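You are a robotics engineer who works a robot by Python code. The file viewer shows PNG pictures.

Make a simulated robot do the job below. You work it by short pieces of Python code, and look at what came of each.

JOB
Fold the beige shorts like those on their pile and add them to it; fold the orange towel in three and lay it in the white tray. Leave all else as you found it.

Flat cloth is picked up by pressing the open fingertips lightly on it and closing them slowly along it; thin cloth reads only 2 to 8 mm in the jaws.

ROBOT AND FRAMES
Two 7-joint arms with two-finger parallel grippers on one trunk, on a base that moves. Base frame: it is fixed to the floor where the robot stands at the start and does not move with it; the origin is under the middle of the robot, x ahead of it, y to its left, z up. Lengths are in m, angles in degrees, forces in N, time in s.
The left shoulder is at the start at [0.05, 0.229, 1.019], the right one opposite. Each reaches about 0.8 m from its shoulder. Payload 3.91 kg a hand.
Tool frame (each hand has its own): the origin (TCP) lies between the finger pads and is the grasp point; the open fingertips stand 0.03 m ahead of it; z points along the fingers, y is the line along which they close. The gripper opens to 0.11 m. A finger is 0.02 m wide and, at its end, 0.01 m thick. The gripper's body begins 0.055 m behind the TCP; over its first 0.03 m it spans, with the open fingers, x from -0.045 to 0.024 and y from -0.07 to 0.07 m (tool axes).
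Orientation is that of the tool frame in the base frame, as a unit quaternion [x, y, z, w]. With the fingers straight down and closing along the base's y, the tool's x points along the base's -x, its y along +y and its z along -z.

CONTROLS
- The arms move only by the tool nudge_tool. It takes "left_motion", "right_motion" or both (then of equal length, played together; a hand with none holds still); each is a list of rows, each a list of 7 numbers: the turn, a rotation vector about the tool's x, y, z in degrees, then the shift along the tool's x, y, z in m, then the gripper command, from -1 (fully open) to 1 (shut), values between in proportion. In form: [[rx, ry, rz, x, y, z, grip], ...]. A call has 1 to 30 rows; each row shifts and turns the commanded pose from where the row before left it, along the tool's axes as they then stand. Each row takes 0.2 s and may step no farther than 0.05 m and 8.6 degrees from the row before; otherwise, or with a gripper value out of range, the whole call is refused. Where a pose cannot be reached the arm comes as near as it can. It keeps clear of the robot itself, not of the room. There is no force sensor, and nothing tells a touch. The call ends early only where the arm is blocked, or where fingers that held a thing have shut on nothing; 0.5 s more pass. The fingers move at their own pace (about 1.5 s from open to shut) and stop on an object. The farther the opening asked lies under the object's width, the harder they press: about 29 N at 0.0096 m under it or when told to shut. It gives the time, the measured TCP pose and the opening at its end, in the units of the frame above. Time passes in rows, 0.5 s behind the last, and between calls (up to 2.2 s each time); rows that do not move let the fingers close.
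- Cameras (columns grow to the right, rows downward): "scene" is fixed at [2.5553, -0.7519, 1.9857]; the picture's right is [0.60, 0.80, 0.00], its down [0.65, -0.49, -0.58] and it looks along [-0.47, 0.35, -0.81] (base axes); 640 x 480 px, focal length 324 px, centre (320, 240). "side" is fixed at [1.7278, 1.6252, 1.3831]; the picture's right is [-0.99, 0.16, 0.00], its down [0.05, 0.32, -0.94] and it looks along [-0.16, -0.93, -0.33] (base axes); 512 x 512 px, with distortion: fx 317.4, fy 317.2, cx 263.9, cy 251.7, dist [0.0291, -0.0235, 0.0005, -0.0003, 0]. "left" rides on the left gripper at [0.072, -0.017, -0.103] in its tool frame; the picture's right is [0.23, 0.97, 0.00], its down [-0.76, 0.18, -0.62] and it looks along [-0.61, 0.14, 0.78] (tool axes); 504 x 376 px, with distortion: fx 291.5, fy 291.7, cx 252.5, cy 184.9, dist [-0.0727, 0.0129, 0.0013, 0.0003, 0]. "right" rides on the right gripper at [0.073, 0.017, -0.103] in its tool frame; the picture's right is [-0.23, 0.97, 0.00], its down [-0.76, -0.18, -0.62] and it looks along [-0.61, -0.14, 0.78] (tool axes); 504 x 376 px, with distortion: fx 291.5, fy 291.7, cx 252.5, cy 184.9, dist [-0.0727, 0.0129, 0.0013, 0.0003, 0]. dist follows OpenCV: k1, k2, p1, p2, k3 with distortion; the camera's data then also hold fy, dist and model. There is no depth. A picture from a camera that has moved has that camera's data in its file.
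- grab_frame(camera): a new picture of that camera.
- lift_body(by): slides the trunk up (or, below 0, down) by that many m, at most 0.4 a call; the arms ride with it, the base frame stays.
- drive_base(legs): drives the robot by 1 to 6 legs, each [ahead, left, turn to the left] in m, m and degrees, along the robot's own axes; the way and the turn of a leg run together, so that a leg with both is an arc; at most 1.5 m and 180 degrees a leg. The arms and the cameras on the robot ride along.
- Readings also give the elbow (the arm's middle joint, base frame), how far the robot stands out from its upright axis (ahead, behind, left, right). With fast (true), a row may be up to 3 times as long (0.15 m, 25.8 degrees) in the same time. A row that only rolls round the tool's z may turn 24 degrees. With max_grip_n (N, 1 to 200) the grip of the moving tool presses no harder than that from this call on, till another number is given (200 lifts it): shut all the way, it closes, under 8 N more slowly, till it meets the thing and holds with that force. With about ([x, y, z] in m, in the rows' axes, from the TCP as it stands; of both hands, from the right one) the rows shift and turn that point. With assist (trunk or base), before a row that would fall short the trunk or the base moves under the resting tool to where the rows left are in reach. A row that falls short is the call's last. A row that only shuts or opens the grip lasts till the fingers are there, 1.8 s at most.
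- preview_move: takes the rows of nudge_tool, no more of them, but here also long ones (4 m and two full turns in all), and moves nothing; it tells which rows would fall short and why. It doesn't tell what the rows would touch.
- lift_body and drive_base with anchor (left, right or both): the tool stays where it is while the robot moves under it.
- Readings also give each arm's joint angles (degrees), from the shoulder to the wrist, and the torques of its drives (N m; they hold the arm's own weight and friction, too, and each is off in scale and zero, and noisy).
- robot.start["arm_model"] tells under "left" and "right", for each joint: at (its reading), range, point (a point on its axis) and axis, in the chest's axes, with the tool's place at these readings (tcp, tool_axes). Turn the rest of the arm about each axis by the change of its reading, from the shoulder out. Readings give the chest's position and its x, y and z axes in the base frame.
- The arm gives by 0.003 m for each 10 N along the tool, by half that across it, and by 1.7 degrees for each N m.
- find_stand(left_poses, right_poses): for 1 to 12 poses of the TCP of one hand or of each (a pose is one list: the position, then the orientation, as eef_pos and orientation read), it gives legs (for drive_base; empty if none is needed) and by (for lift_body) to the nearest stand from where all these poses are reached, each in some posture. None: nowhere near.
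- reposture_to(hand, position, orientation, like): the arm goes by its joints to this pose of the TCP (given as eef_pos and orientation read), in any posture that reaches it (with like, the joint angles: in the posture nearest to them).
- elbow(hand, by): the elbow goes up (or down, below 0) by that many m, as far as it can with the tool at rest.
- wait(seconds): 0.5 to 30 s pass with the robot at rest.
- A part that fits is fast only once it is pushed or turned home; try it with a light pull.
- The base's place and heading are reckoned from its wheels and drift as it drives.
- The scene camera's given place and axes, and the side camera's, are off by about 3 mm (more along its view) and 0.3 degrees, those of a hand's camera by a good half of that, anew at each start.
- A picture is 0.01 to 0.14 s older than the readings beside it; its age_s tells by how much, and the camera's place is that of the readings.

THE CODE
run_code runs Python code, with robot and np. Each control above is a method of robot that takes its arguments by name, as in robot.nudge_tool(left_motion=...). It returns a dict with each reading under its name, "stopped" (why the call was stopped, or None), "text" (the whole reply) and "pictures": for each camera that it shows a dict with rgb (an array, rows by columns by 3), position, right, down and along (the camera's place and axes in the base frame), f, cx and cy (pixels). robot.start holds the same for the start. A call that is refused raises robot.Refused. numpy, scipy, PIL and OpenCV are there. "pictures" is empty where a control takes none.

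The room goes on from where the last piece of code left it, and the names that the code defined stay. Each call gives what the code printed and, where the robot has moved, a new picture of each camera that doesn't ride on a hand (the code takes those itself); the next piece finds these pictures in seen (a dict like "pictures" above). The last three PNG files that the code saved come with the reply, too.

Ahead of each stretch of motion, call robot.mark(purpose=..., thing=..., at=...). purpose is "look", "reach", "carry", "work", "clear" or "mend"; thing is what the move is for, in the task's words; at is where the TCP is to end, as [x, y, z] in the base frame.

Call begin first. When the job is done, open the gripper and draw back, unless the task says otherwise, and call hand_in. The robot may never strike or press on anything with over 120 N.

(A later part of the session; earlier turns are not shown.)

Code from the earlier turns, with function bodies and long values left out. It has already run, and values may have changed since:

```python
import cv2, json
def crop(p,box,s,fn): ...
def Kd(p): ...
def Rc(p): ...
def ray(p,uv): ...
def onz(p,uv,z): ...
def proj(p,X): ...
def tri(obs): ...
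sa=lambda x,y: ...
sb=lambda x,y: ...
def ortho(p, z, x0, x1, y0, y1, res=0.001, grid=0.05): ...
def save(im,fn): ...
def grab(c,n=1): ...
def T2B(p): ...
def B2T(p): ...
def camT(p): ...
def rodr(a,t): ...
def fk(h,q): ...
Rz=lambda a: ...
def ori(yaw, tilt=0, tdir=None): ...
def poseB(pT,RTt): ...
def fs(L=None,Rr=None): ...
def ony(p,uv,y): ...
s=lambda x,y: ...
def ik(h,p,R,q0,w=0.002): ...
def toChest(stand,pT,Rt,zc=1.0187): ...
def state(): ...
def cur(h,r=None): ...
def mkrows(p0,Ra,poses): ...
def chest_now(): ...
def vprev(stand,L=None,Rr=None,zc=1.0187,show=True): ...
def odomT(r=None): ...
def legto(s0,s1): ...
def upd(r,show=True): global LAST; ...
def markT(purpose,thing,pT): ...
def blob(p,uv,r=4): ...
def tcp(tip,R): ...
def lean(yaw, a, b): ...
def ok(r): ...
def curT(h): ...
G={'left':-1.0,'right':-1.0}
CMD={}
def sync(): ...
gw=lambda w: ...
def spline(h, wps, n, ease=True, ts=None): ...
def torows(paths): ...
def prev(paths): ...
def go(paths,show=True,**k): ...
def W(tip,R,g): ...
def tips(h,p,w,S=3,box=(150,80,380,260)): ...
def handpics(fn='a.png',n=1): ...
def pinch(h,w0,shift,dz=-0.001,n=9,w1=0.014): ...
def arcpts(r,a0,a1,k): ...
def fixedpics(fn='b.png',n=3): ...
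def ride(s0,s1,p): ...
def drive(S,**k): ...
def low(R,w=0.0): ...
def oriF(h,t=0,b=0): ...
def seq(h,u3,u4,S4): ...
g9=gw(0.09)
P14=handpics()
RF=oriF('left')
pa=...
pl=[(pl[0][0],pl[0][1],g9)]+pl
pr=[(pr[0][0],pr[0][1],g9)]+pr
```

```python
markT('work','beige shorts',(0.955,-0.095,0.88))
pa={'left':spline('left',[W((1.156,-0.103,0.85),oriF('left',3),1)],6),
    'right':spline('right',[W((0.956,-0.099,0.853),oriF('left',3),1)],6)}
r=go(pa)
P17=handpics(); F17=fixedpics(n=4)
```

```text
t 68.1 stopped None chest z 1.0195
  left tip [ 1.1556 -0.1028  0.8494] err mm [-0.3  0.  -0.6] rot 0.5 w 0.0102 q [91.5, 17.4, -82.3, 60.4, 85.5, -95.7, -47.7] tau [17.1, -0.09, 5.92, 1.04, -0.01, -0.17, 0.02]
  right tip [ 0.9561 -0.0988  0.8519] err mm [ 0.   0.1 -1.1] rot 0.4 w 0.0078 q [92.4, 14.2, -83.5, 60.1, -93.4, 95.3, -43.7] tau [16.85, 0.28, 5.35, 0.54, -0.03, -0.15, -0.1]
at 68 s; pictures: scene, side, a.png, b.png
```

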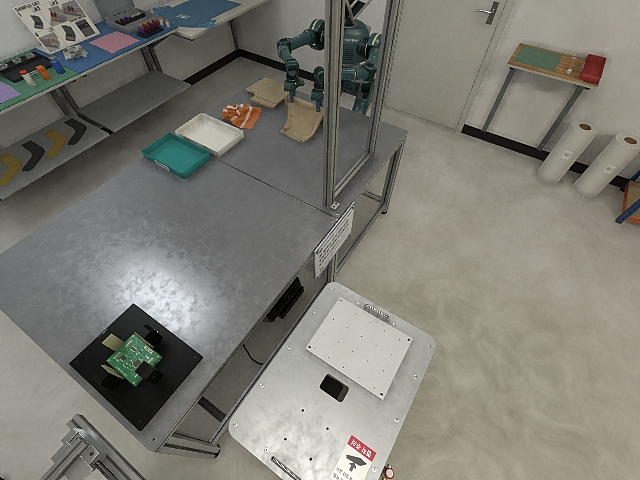

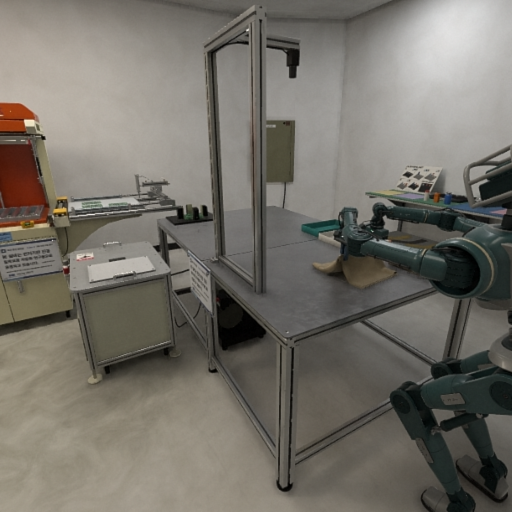

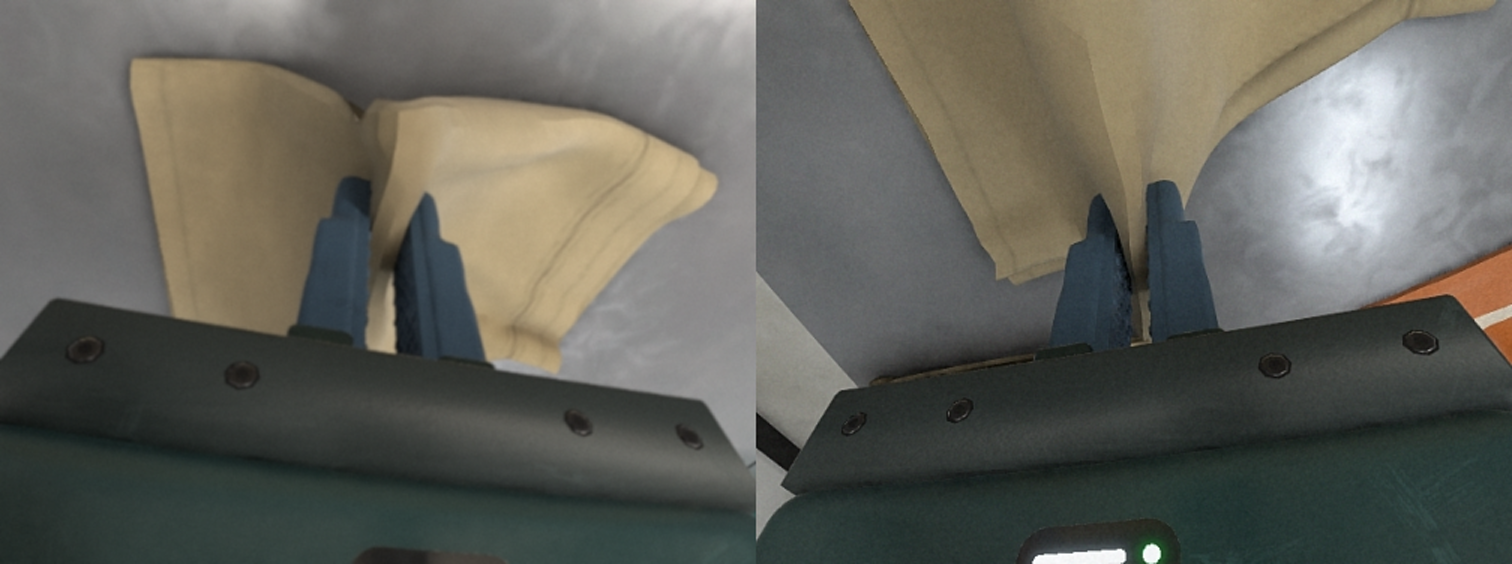

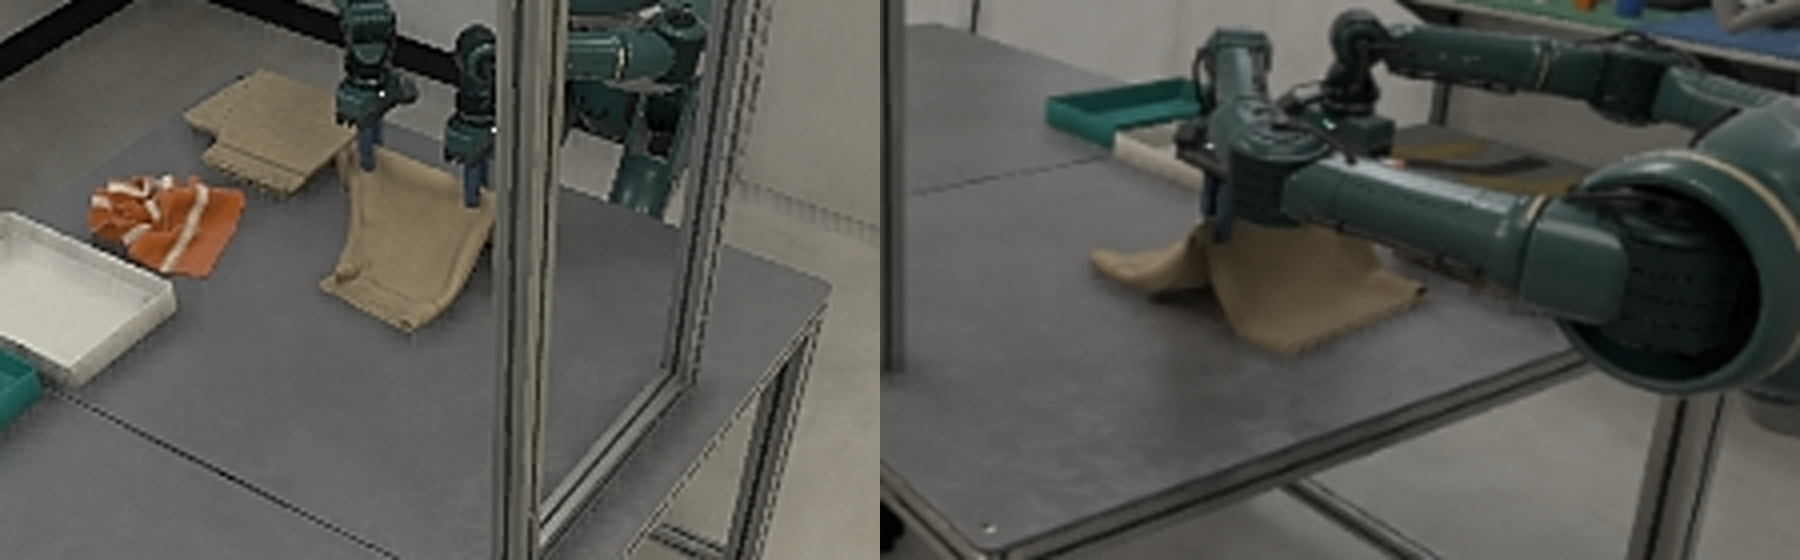

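```python
markT('carry','beige shorts',(0.956,-0.18,1.07))
pa={'left':spline('left',[W((1.156,-0.125,0.96),oriF('left',18),1),W((1.156,-0.199,1.045),oriF('left',35),1)],10),
    'right':spline('right',[W((0.956,-0.12,0.962),oriF('left',18),1),W((0.956,-0.195,1.047),oriF('left',35),1)],10)}
if prev(pa): r=go(pa)
P18=handpics(); F18=fixedpics(n=4)
```

```text
preview: every row is in reach
t 70.6 stopped None chest z 1.0194
  left tip [ 1.1557 -0.1983  1.0448] err mm [-0.2  0.7 -0.2] rot 0.3 w 0.0102 q [106.8, 13.8, -78.6, 52.8, 72.3, -84.4, -52.5] tau [17.04, 0.29, 5.53, 0.13, -0.49, 0.54, 0.04]
  right tip [ 0.9565 -0.1946  1.0466] err mm [ 0.7  0.4 -0.4] rot 0.3 w 0.0078 q [108.6, 10.3, -81.6, 51.6, -106.4, 84.6, -48.4] tau [16.91, 1.41, 4.55, 0.04, -0.66, -0.75, 0.01]
at 77 s; pictures: scene, side, a.png, b.png
```

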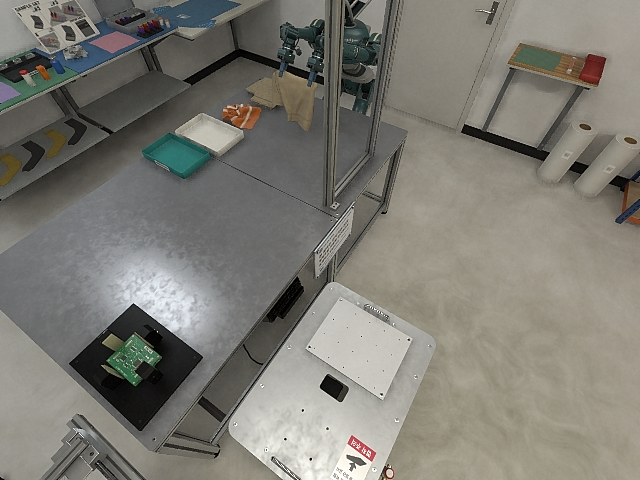

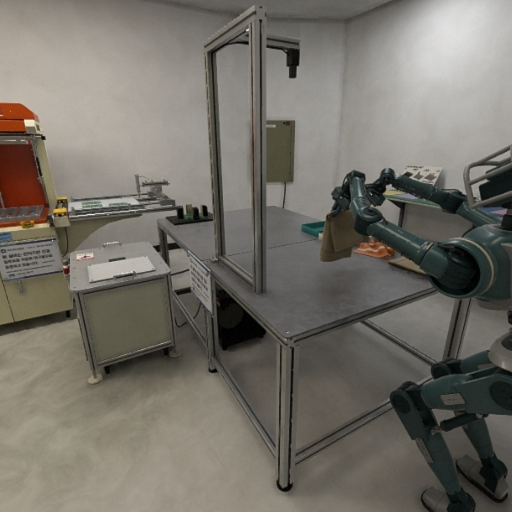

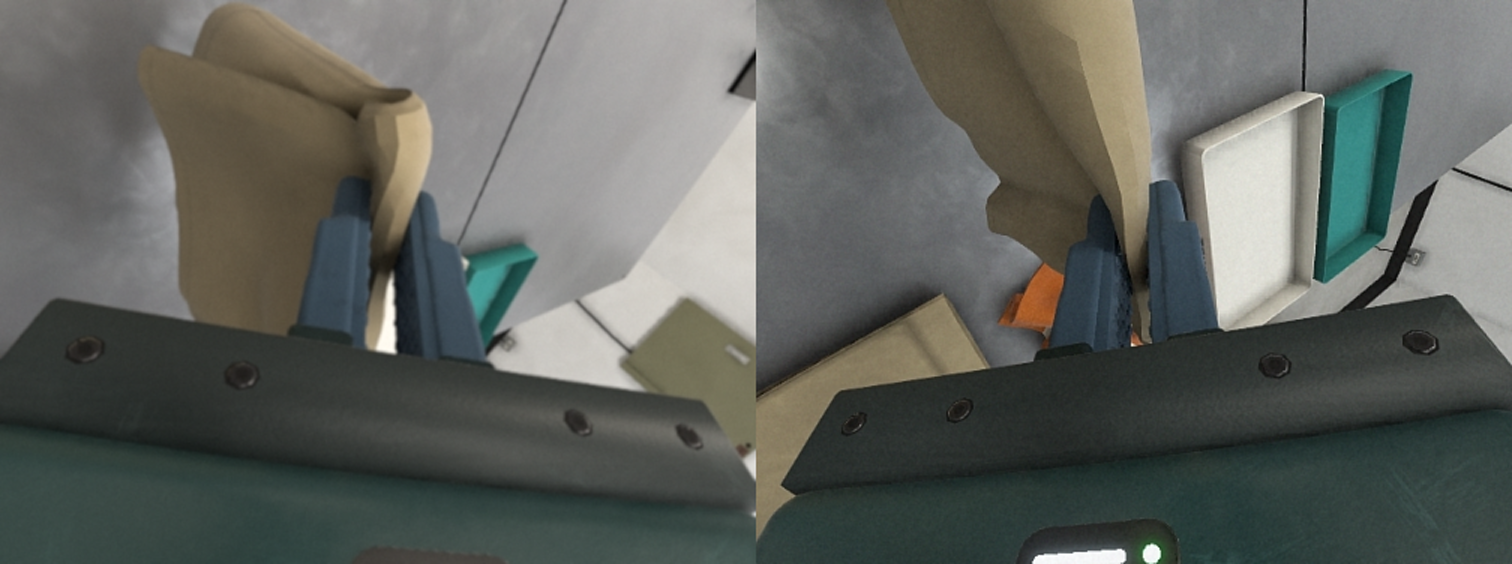

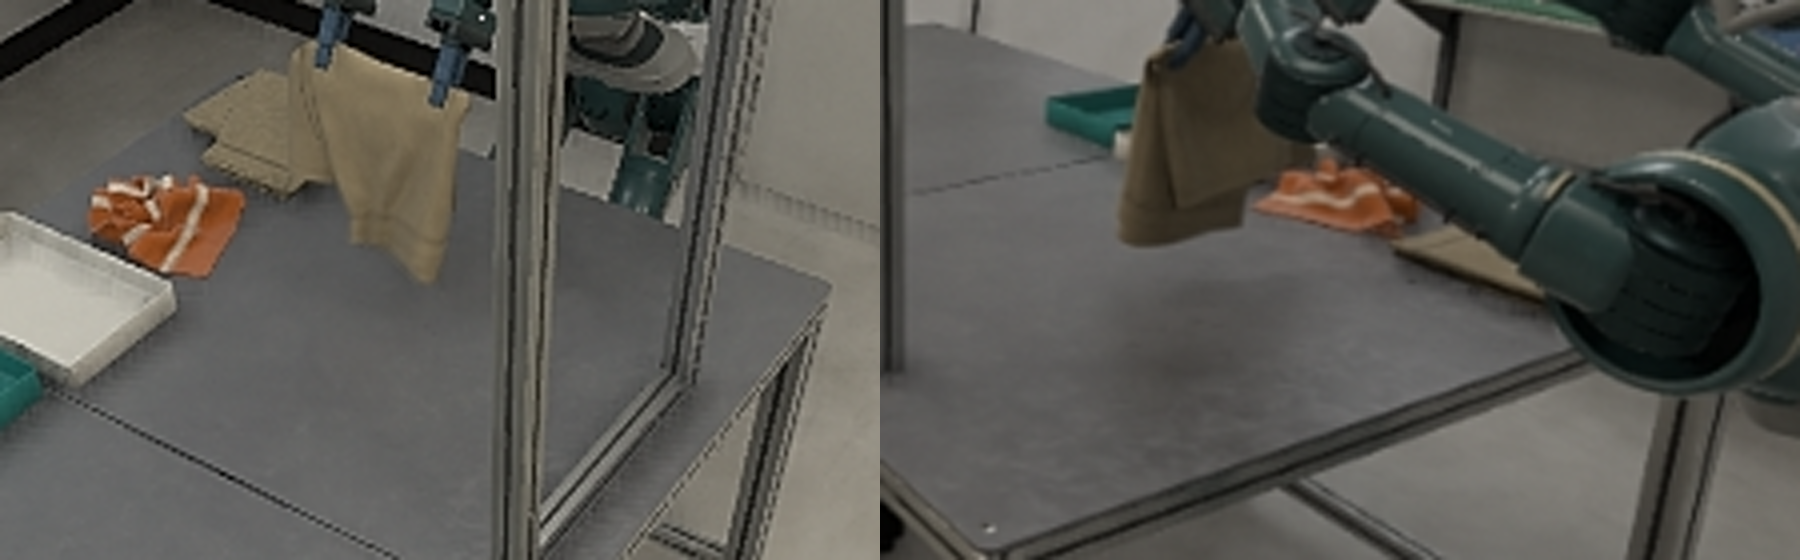

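```python
fa=lambda x,y:(200+x/4-.5,60+y/4-.5); fb=lambda x,y:(260+(x-880)/4-.5,200+y/4-.5)
def triF(F,a,b): 
    X,e=tri([(camT(F['scene']),fa(*a)),(camT(F['side']),fb(*b))]); return X.round(3),e
print(triF(F18,(430,283),(1132,245)),triF(F18,(354,243),(1240,224)),triF(F18,(436,106),(1168,66)))
print(tri([(camT(F18['side']),fb(1177,206)),(camT(P18['left']),(148/1.5,47/1.5))]))
print(onz(camT(P18['right']),((942-756)/1.5,294/1.5),0.778),onz(camT(P14['right']),((1199-756)/1.5,291/1.5),0.778),tri([(camT(P18['right']),((942-756)/1.5,294/1.5)),(camT(P14['right']),((1199-756)/1.5,291/1.5))]))
```

```text
(array([ 1.173, -0.243,  0.806]), [0.0007, 0.0007]) (array([ 1.015, -0.22 ,  0.809]), [0.0059, 0.0059]) (array([ 1.168, -0.202,  1.05 ]), [0.0049, 0.0049])
(array([ 1.16506269, -0.16547234,  0.88074757]), [0.0064, 0.0064])
[ 0.81129024 -0.11329567  0.778     ] [ 0.81203358 -0.11455909  0.778     ] (array([ 0.81054527, -0.11388473,  0.77645744]), [0.0007, 0.0007])
at 77 s; pictures: none, as the robot has not moved
```

```python
markT('carry','beige shorts',(0.578,-0.07,1.07))
s0=odomT()
r=drive((s0[0]-0.378,s0[1]+0.108,s0[2]))
P19=handpics(); F19=fixedpics(n=6)
save(np.hstack([ortho(camT(P19['left']),0.777,0.4,0.95,-0.4,0.2,0.0008,0.05),ortho(camT(P19['right']),0.777,0.4,0.95,-0.4,0.2,0.0008,0.05)]),'c.png')
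```

```text
legs [[-0.112, -0.377, 0.0]]
t 81.8 stopped None base [  0.671   0.6   -90.2  ]
  left tip [ 0.7817 -0.0914  1.0444] w 0.0102
  right tip [ 0.5822 -0.0844  1.0465] w 0.0078
at 83 s; pictures: scene, side, a.png, b.png, c.png
```

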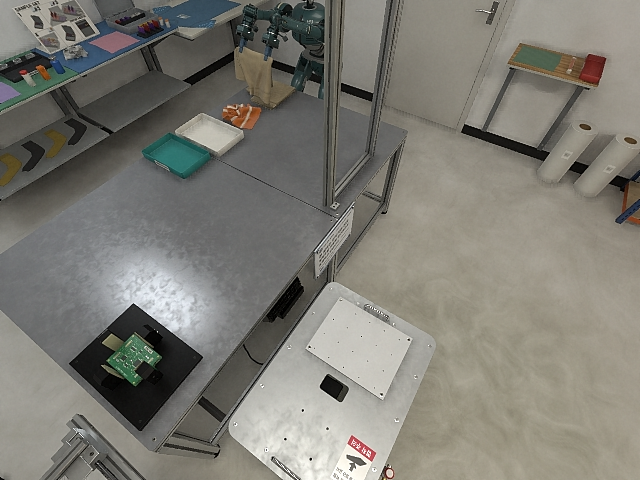

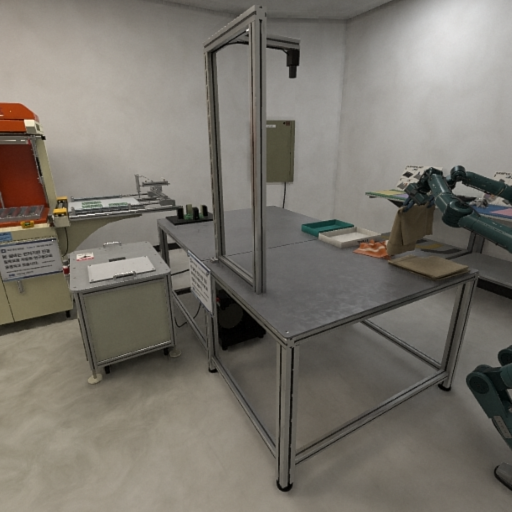

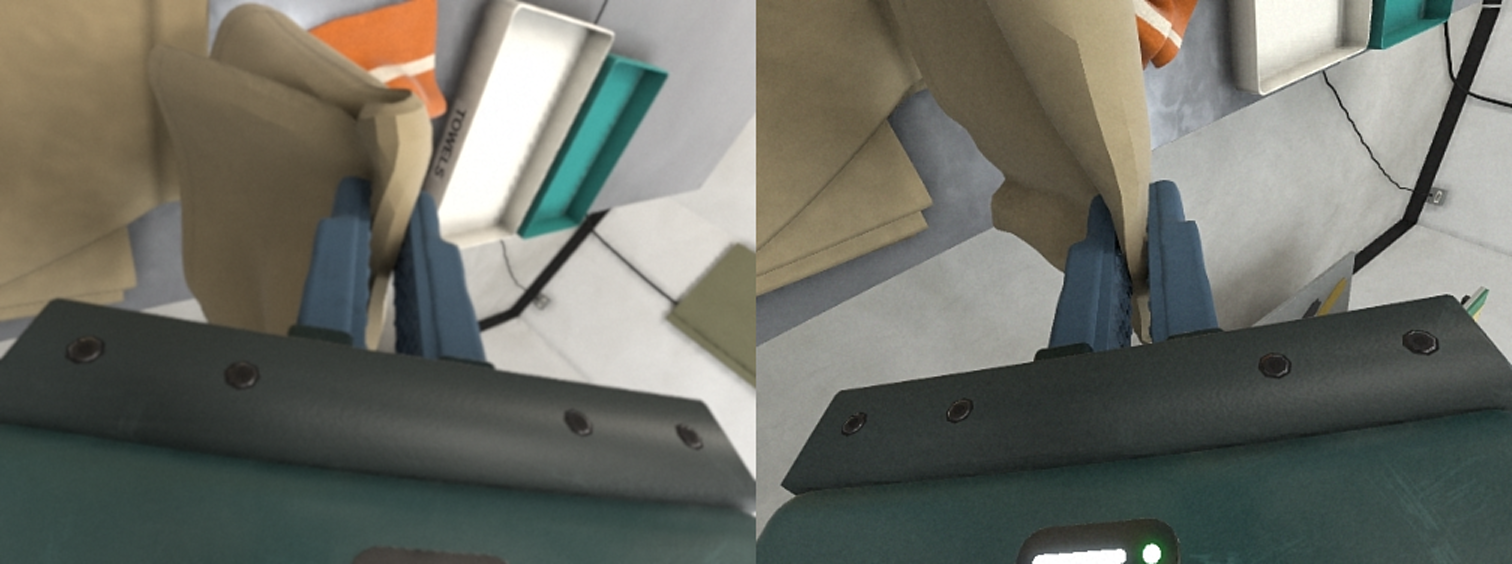

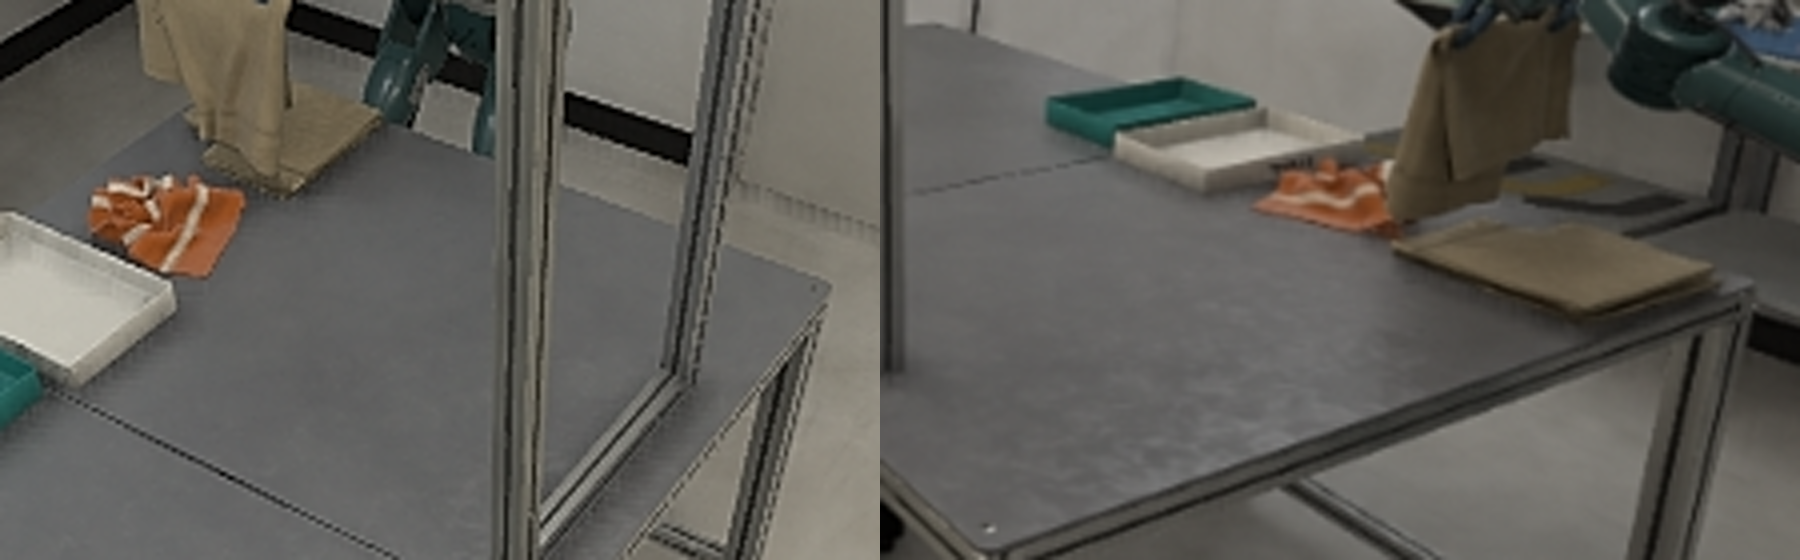

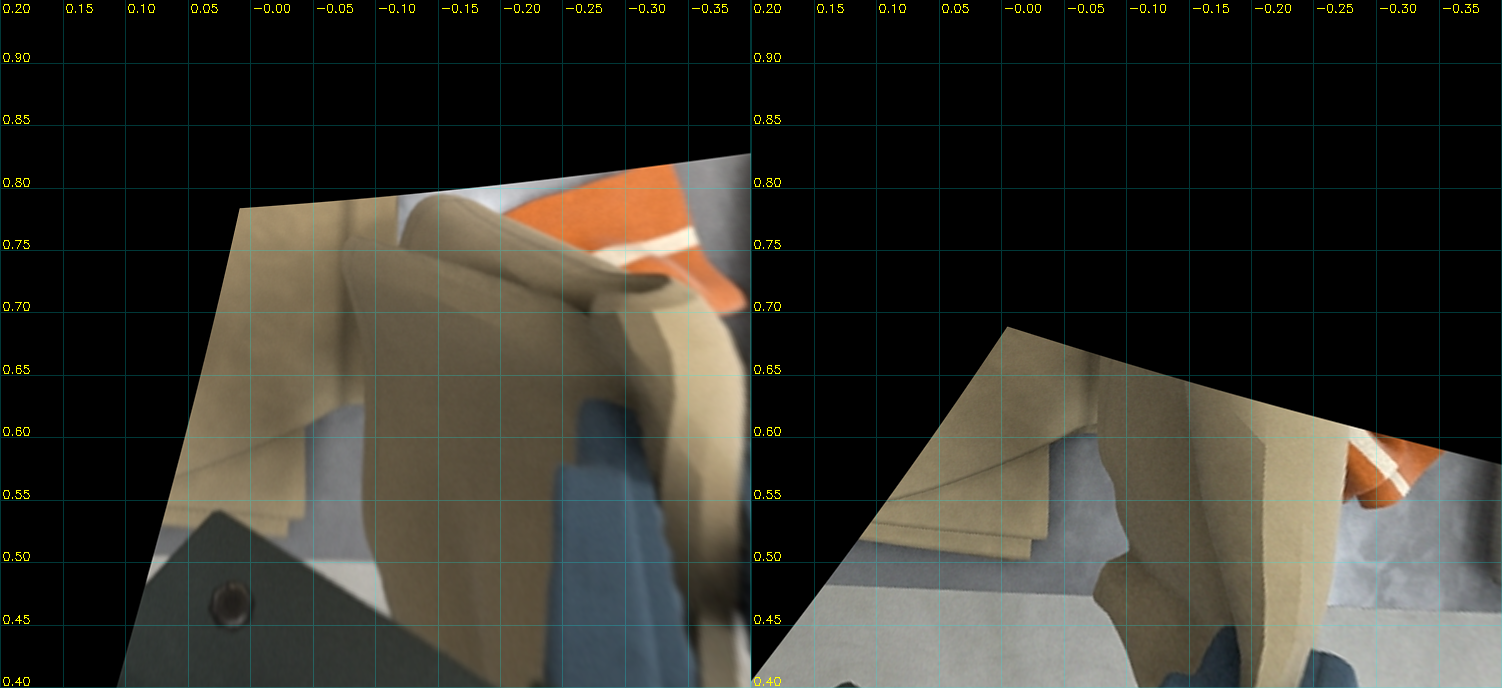

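```python
crop(F19['scene'],(225,30,315,120),9,'a.png'); crop(F19['side'],(375,185,485,290),8,'b.png')
print('waist tip',triF(F19,(268,178),(1400,219)),'pile waist corner',triF(F19,(302,186),(1395,245)),'pile fold corner',triF(F19,(382,116),(1584,308)))
print('hem outer',triF(F19,(150,75),(1568,135)))
for h in ('left','right'):
    tp=CMD[h][0]+0.03*CMD[h][1][:,2]; print(h,tp,(proj(camT(F19['scene']),tp)[0]+.5-[225,30])*9,(proj(camT(F19['side']),tp)[0]+.5-[375,185])*8)
```

```text
waist tip (array([ 0.791, -0.147,  0.801]), [0.0025, 0.0025]) pile waist corner (array([ 0.834, -0.115,  0.783]), [0.0011, 0.0011]) pile fold corner (array([0.816, 0.135, 0.782]), [0.0037, 0.0037])
hem outer (array([ 0.522, -0.105,  0.884]), [0.0104, 0.0104])
left [ 0.78169714 -0.09143262  1.04440177] [368.21790905 282.8642042 ] [251.99867071 219.94867876]
right [ 0.58222257 -0.08441626  1.04653589] [144.61550364 198.83171097] [461.60174975 186.60324975]
at 83 s; pictures: a.png, b.png
```

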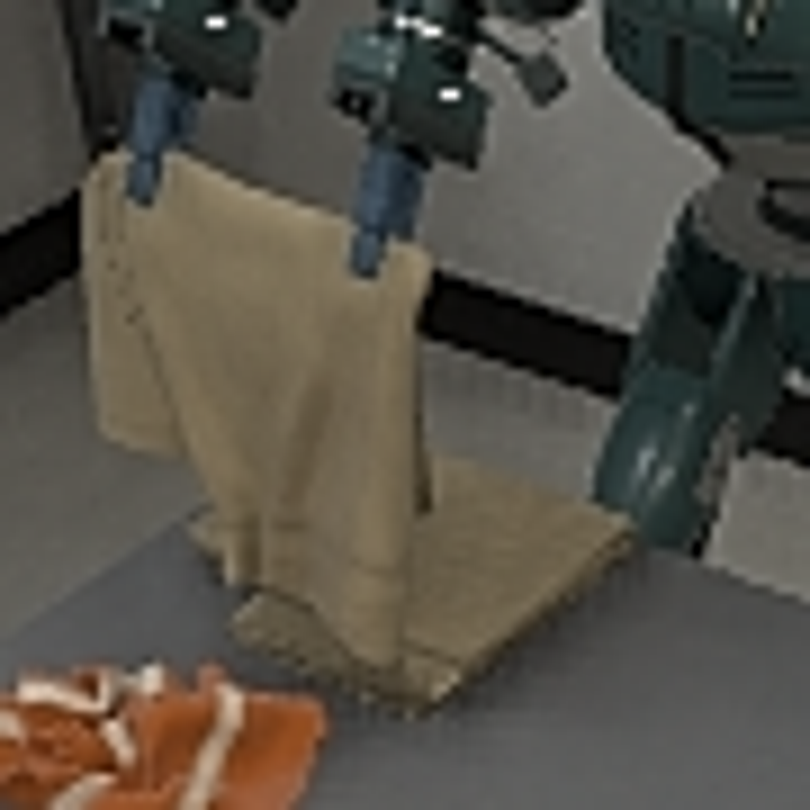

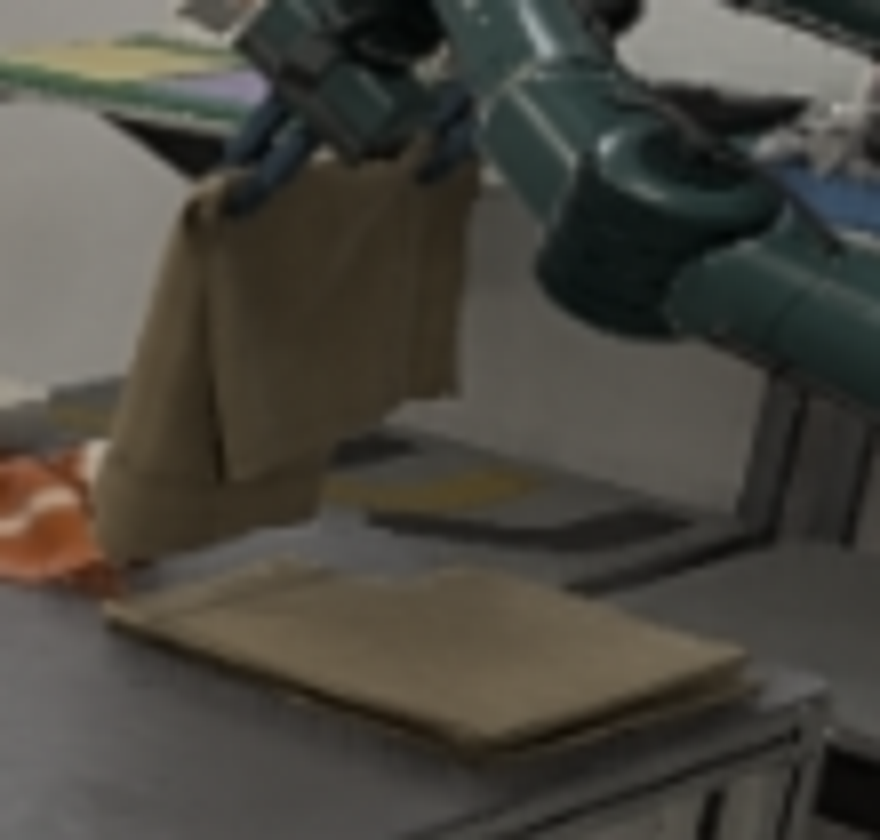

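```python
def Rlay(t): return Rz(-1.5)@oriF('left',t)
def lay(pts,n,g=1,ease=True):
    out={}
    for h,u0,dv,dz in (('left',0.7775,-0.002,0),('right',0.578,0.004,0.002)):
        out[h]=spline(h,[W((u0+0.03*(v+0.09),v+dv,z+dz),Rlay(t),g) for v,z,t in pts],n,ease=ease)
    return out
markT('carry','beige shorts',(0.58,-0.005,0.945))
pa=lay([(-0.08,1.0,41),(-0.058,0.95,47),(-0.028,0.924,50)],10)
if prev(pa): r=go(pa)
def pilepics(n=6):
    F=dict(scene=grab('scene',n),side=grab('side',n))
    a=cv2.resize(F['scene']['rgb'][40:130,220:320],None,fx=8,fy=8,interpolation=cv2.INTER_CUBIC); b=cv2.resize(F['side']['rgb'][200:290,370:490],None,fx=8,fy=8,interpolation=cv2.INTER_CUBIC)
    save(np.hstack([a,b]),'b.png'); return F
P20=handpics(); F20=pilepics()
```

```text
preview: every row is in reach
t 86.0 stopped None chest z 1.0198
  left tip [ 0.7793 -0.0297  0.9236] err mm [-0.   0.2 -0.4] rot 0.2 w 0.0102 q [93.6, 32.8, -86.4, 98.9, 47.8, -74.5, -20.3] tau [14.93, -0.68, 7.39, 0.26, -0.69, 0.11, -0.02]
  right tip [ 0.5797 -0.0234  0.9261] err mm [-0.2  0.5  0.1] rot 0.2 w 0.0078 q [97.3, 28.5, -90.7, 97.9, -131.2, 76.6, -14.2] tau [14.87, -0.01, 7.18, -0.52, -0.85, -0.15, -0.09]
at 86 s; pictures: scene, side, a.png, b.png
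```

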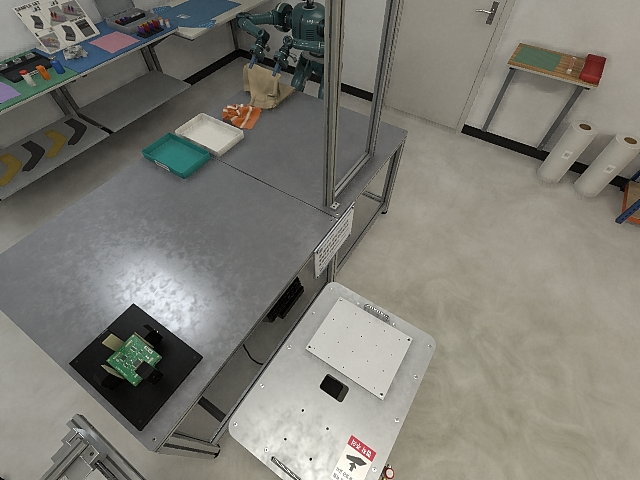

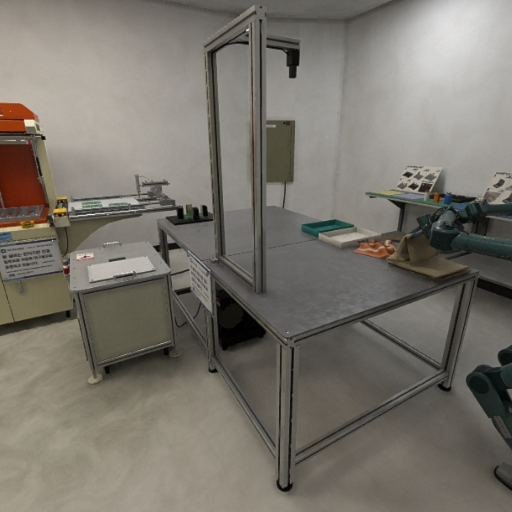

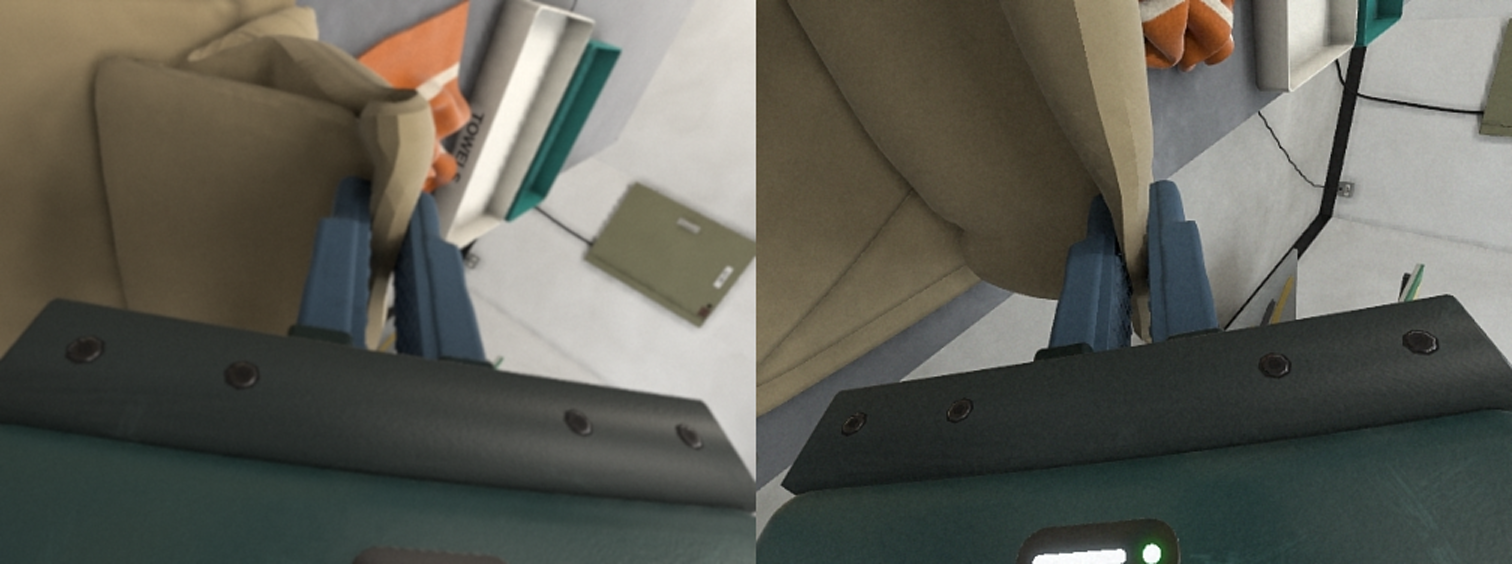

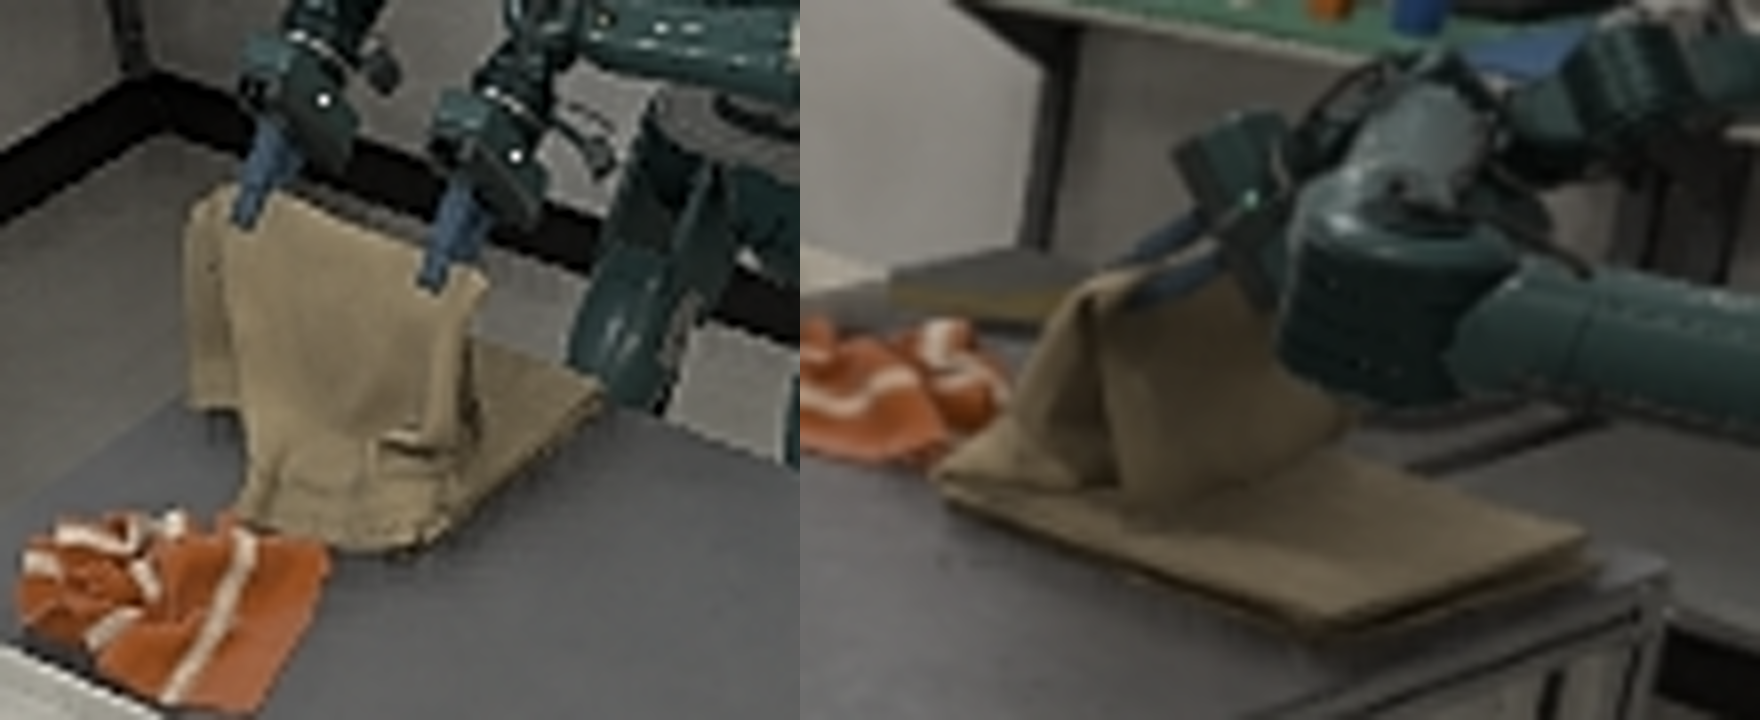

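```python
markT('carry','beige shorts',(0.584,0.135,0.82))
pa=lay([(0.022,0.892,54),(0.072,0.848,58),(0.103,0.806,62)],10)
if prev(pa): r=go(pa)
P21=handpics(); F21=pilepics()
save(np.hstack([ortho(camT(F21[c]),0.792,0.45,0.9,-0.2,0.22,0.0008,0.05) for c in ('scene','side')]),'c.png')
```

```text
preview: every row is in reach
t 88.8 stopped None chest z 1.0189
  left tip [0.7833 0.1018 0.8064] err mm [0.1 0.9 0.3] rot 0.3 w 0.01 q [77.3, 40.5, -101.4, 129.7, 7.5, -86.2, 7.7] tau [10.66, 0.73, 5.59, 1.92, -0.58, -0.4, 0.03]
  right tip [0.5839 0.1081 0.8088] err mm [0.1 1.1 0.8] rot 0.1 w 0.0078 q [91.2, 28.4, -114.5, 127.3, -163.8, 91.3, 23.0] tau [10.65, 0.92, 4.53, 0.87, -0.48, 0.7, -0.02]
at 89 s; pictures: scene, side, a.png, b.png, c.png
```

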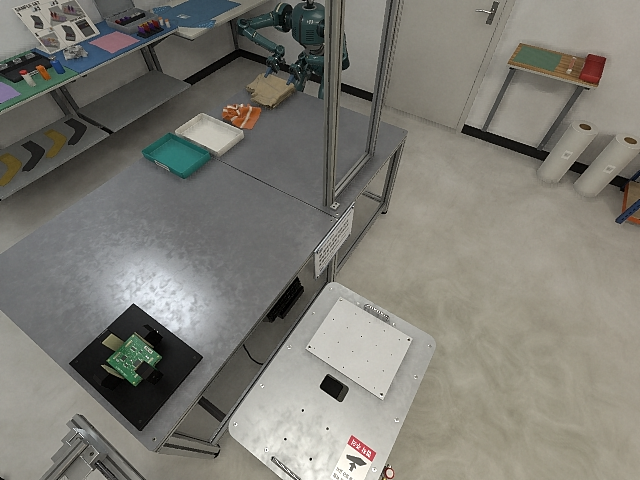

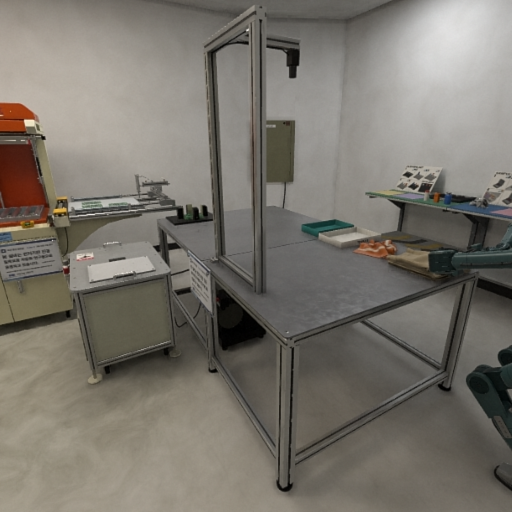

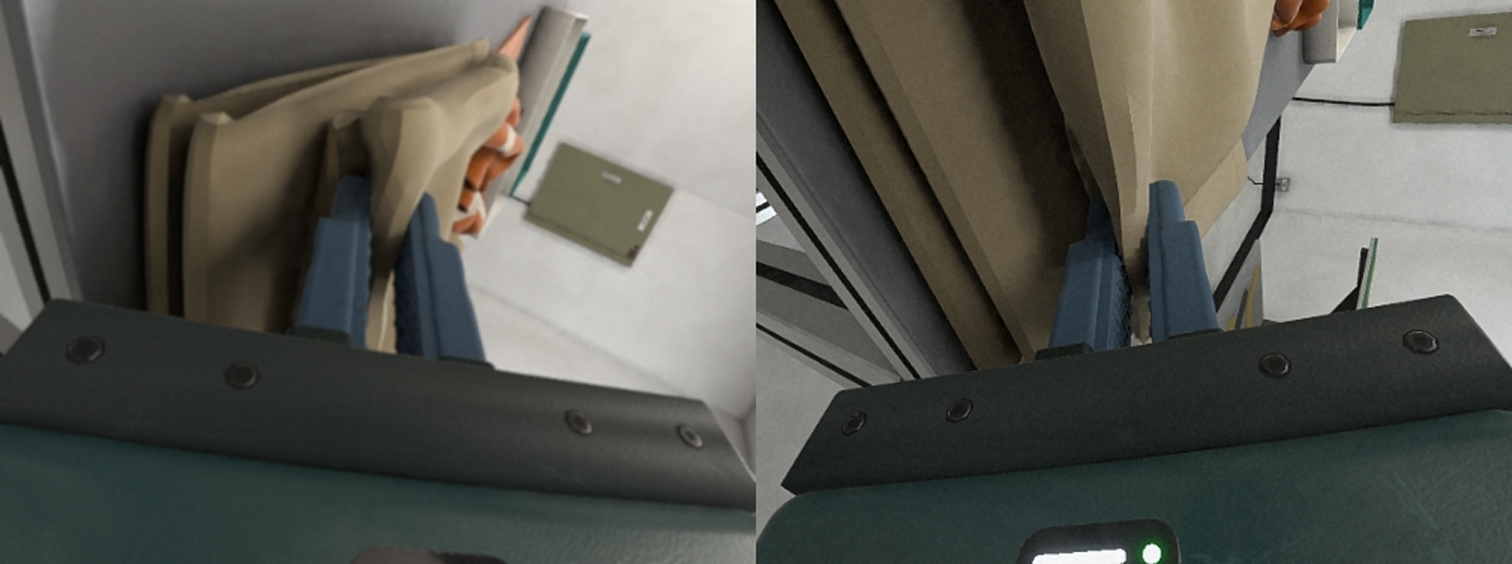

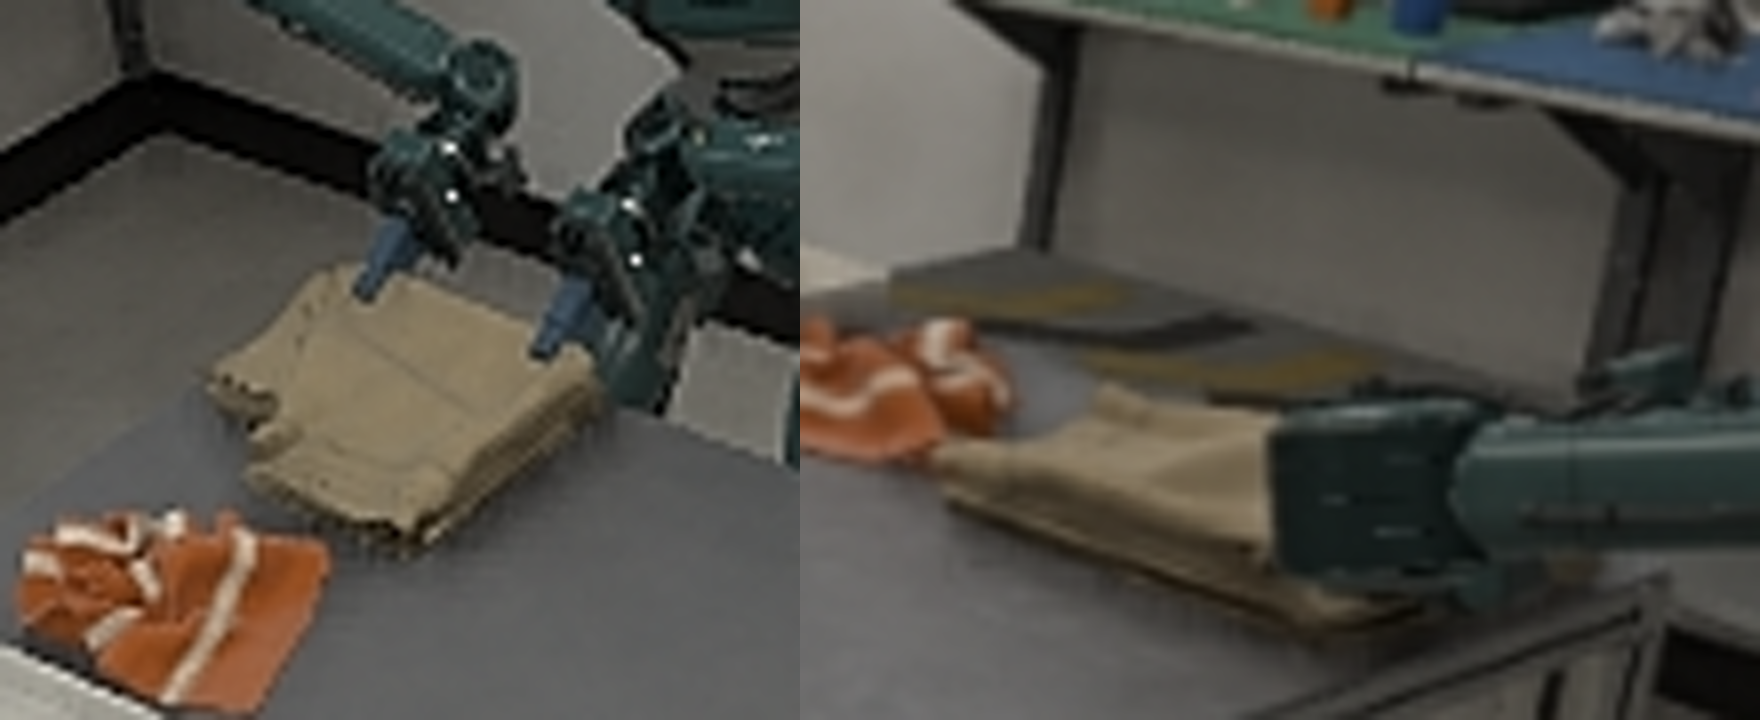

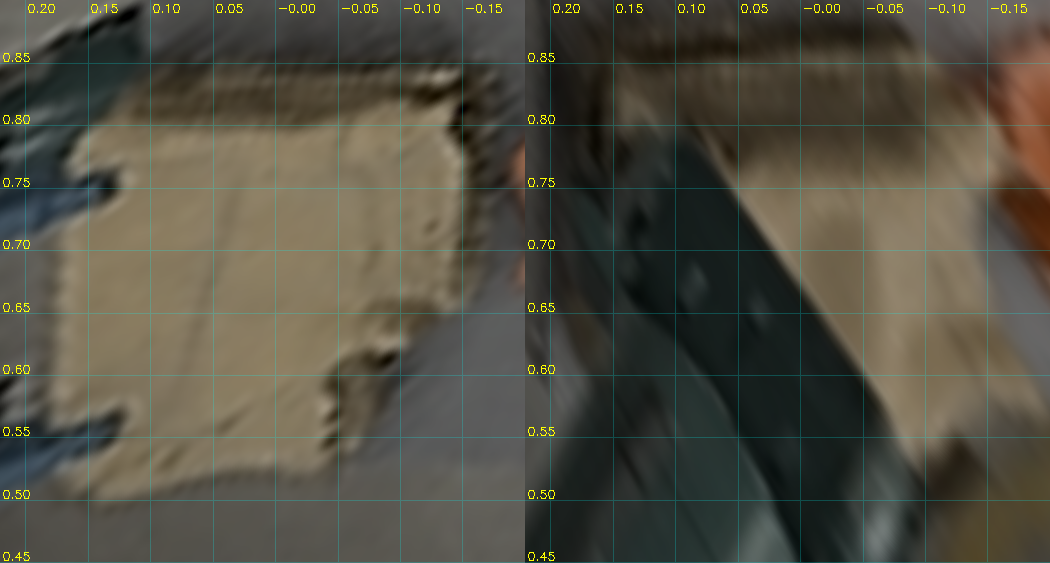

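```python
def chain(h,segs):
    # segs: list of (waypoints,n,ease); returns the joined path without moving
    sv=CMD[h]; gs=G[h]; out=[]
    for wps,n,e in segs:
        out+=spline(h,wps,n,ease=e); CMD[h]=out[-1][:2]; G[h]=out[-1][2]
    CMD[h]=sv; G[h]=gs; return out
g3=gw(0.036)
pa={}
for h,u0,dv,dz in (('left',0.7845,-0.002,0),('right',0.585,0.004,0.002)):
    pa[h]=chain(h,[([W((u0,0.110+dv,0.801+dz),Rlay(62),1)],1,False)])
    pa[h]+=[W((u0,0.107+dv,0.806+dz),Rlay(62),g3)]*3
    sv=CMD[h];gs=G[h]; CMD[h]=pa[h][-1][:2]; G[h]=g3
    pa[h]+=spline(h,[W((u0+0.001,0.15+dv,0.811+dz),Rlay(56),g3),W((u0+0.002,0.185+dv,0.83+dz),Rlay(44),g3),W((u0+0.002,0.185+dv,0.90+dz),Rlay(22),g3)],11)
    CMD[h]=sv;G[h]=gs
prev(pa)
```

```text
preview: every row is in reach
at 89 s; pictures: scene, side
```

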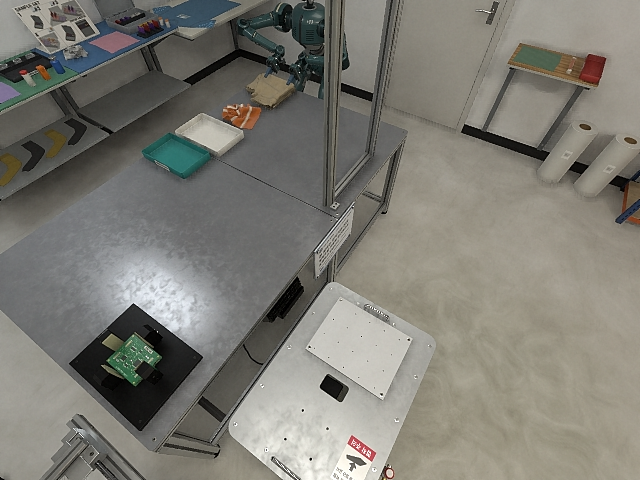

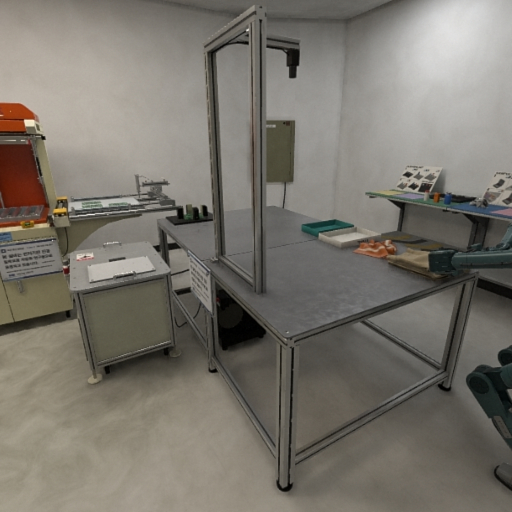

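```python
markT('clear','beige shorts',(0.587,0.2,0.93))
for h in pa: pa[h]=[(p+np.array([0,0,0.002 if i>0 else 0]),R,g) for i,(p,R,g) in enumerate(pa[h])]
r=go(pa)
P22=handpics(); F22=pilepics()
save(np.hstack([ortho(camT(F22[c]),0.792,0.45,0.9,-0.2,0.22,0.0008,0.05) for c in ('scene','side')]+[ortho(camT(P22['left']),0.792,0.45,0.9,-0.2,0.22,0.0008,0.05)]),'c.png')
```

```text
t 92.7 stopped None chest z 1.0193
  left tip [0.7864 0.1831 0.9019] err mm [-0.1  0.1 -0.1] rot 0.1 w 0.0362 q [91.9, 38.9, -73.7, 125.5, 79.1, -101.2, -8.0] tau [10.31, -0.54, 5.71, -0.84, -0.37, 0.0, -0.03]
  right tip [0.5869 0.19   0.905 ] err mm [-0.1  1.   1. ] rot 0.1 w 0.0358 q [104.4, 32.8, -86.3, 123.0, -95.5, 93.6, 1.0] tau [10.62, 0.54, 5.38, -0.91, -0.37, -0.05, -0.03]
at 93 s; pictures: scene, side, a.png, b.png, c.png
```

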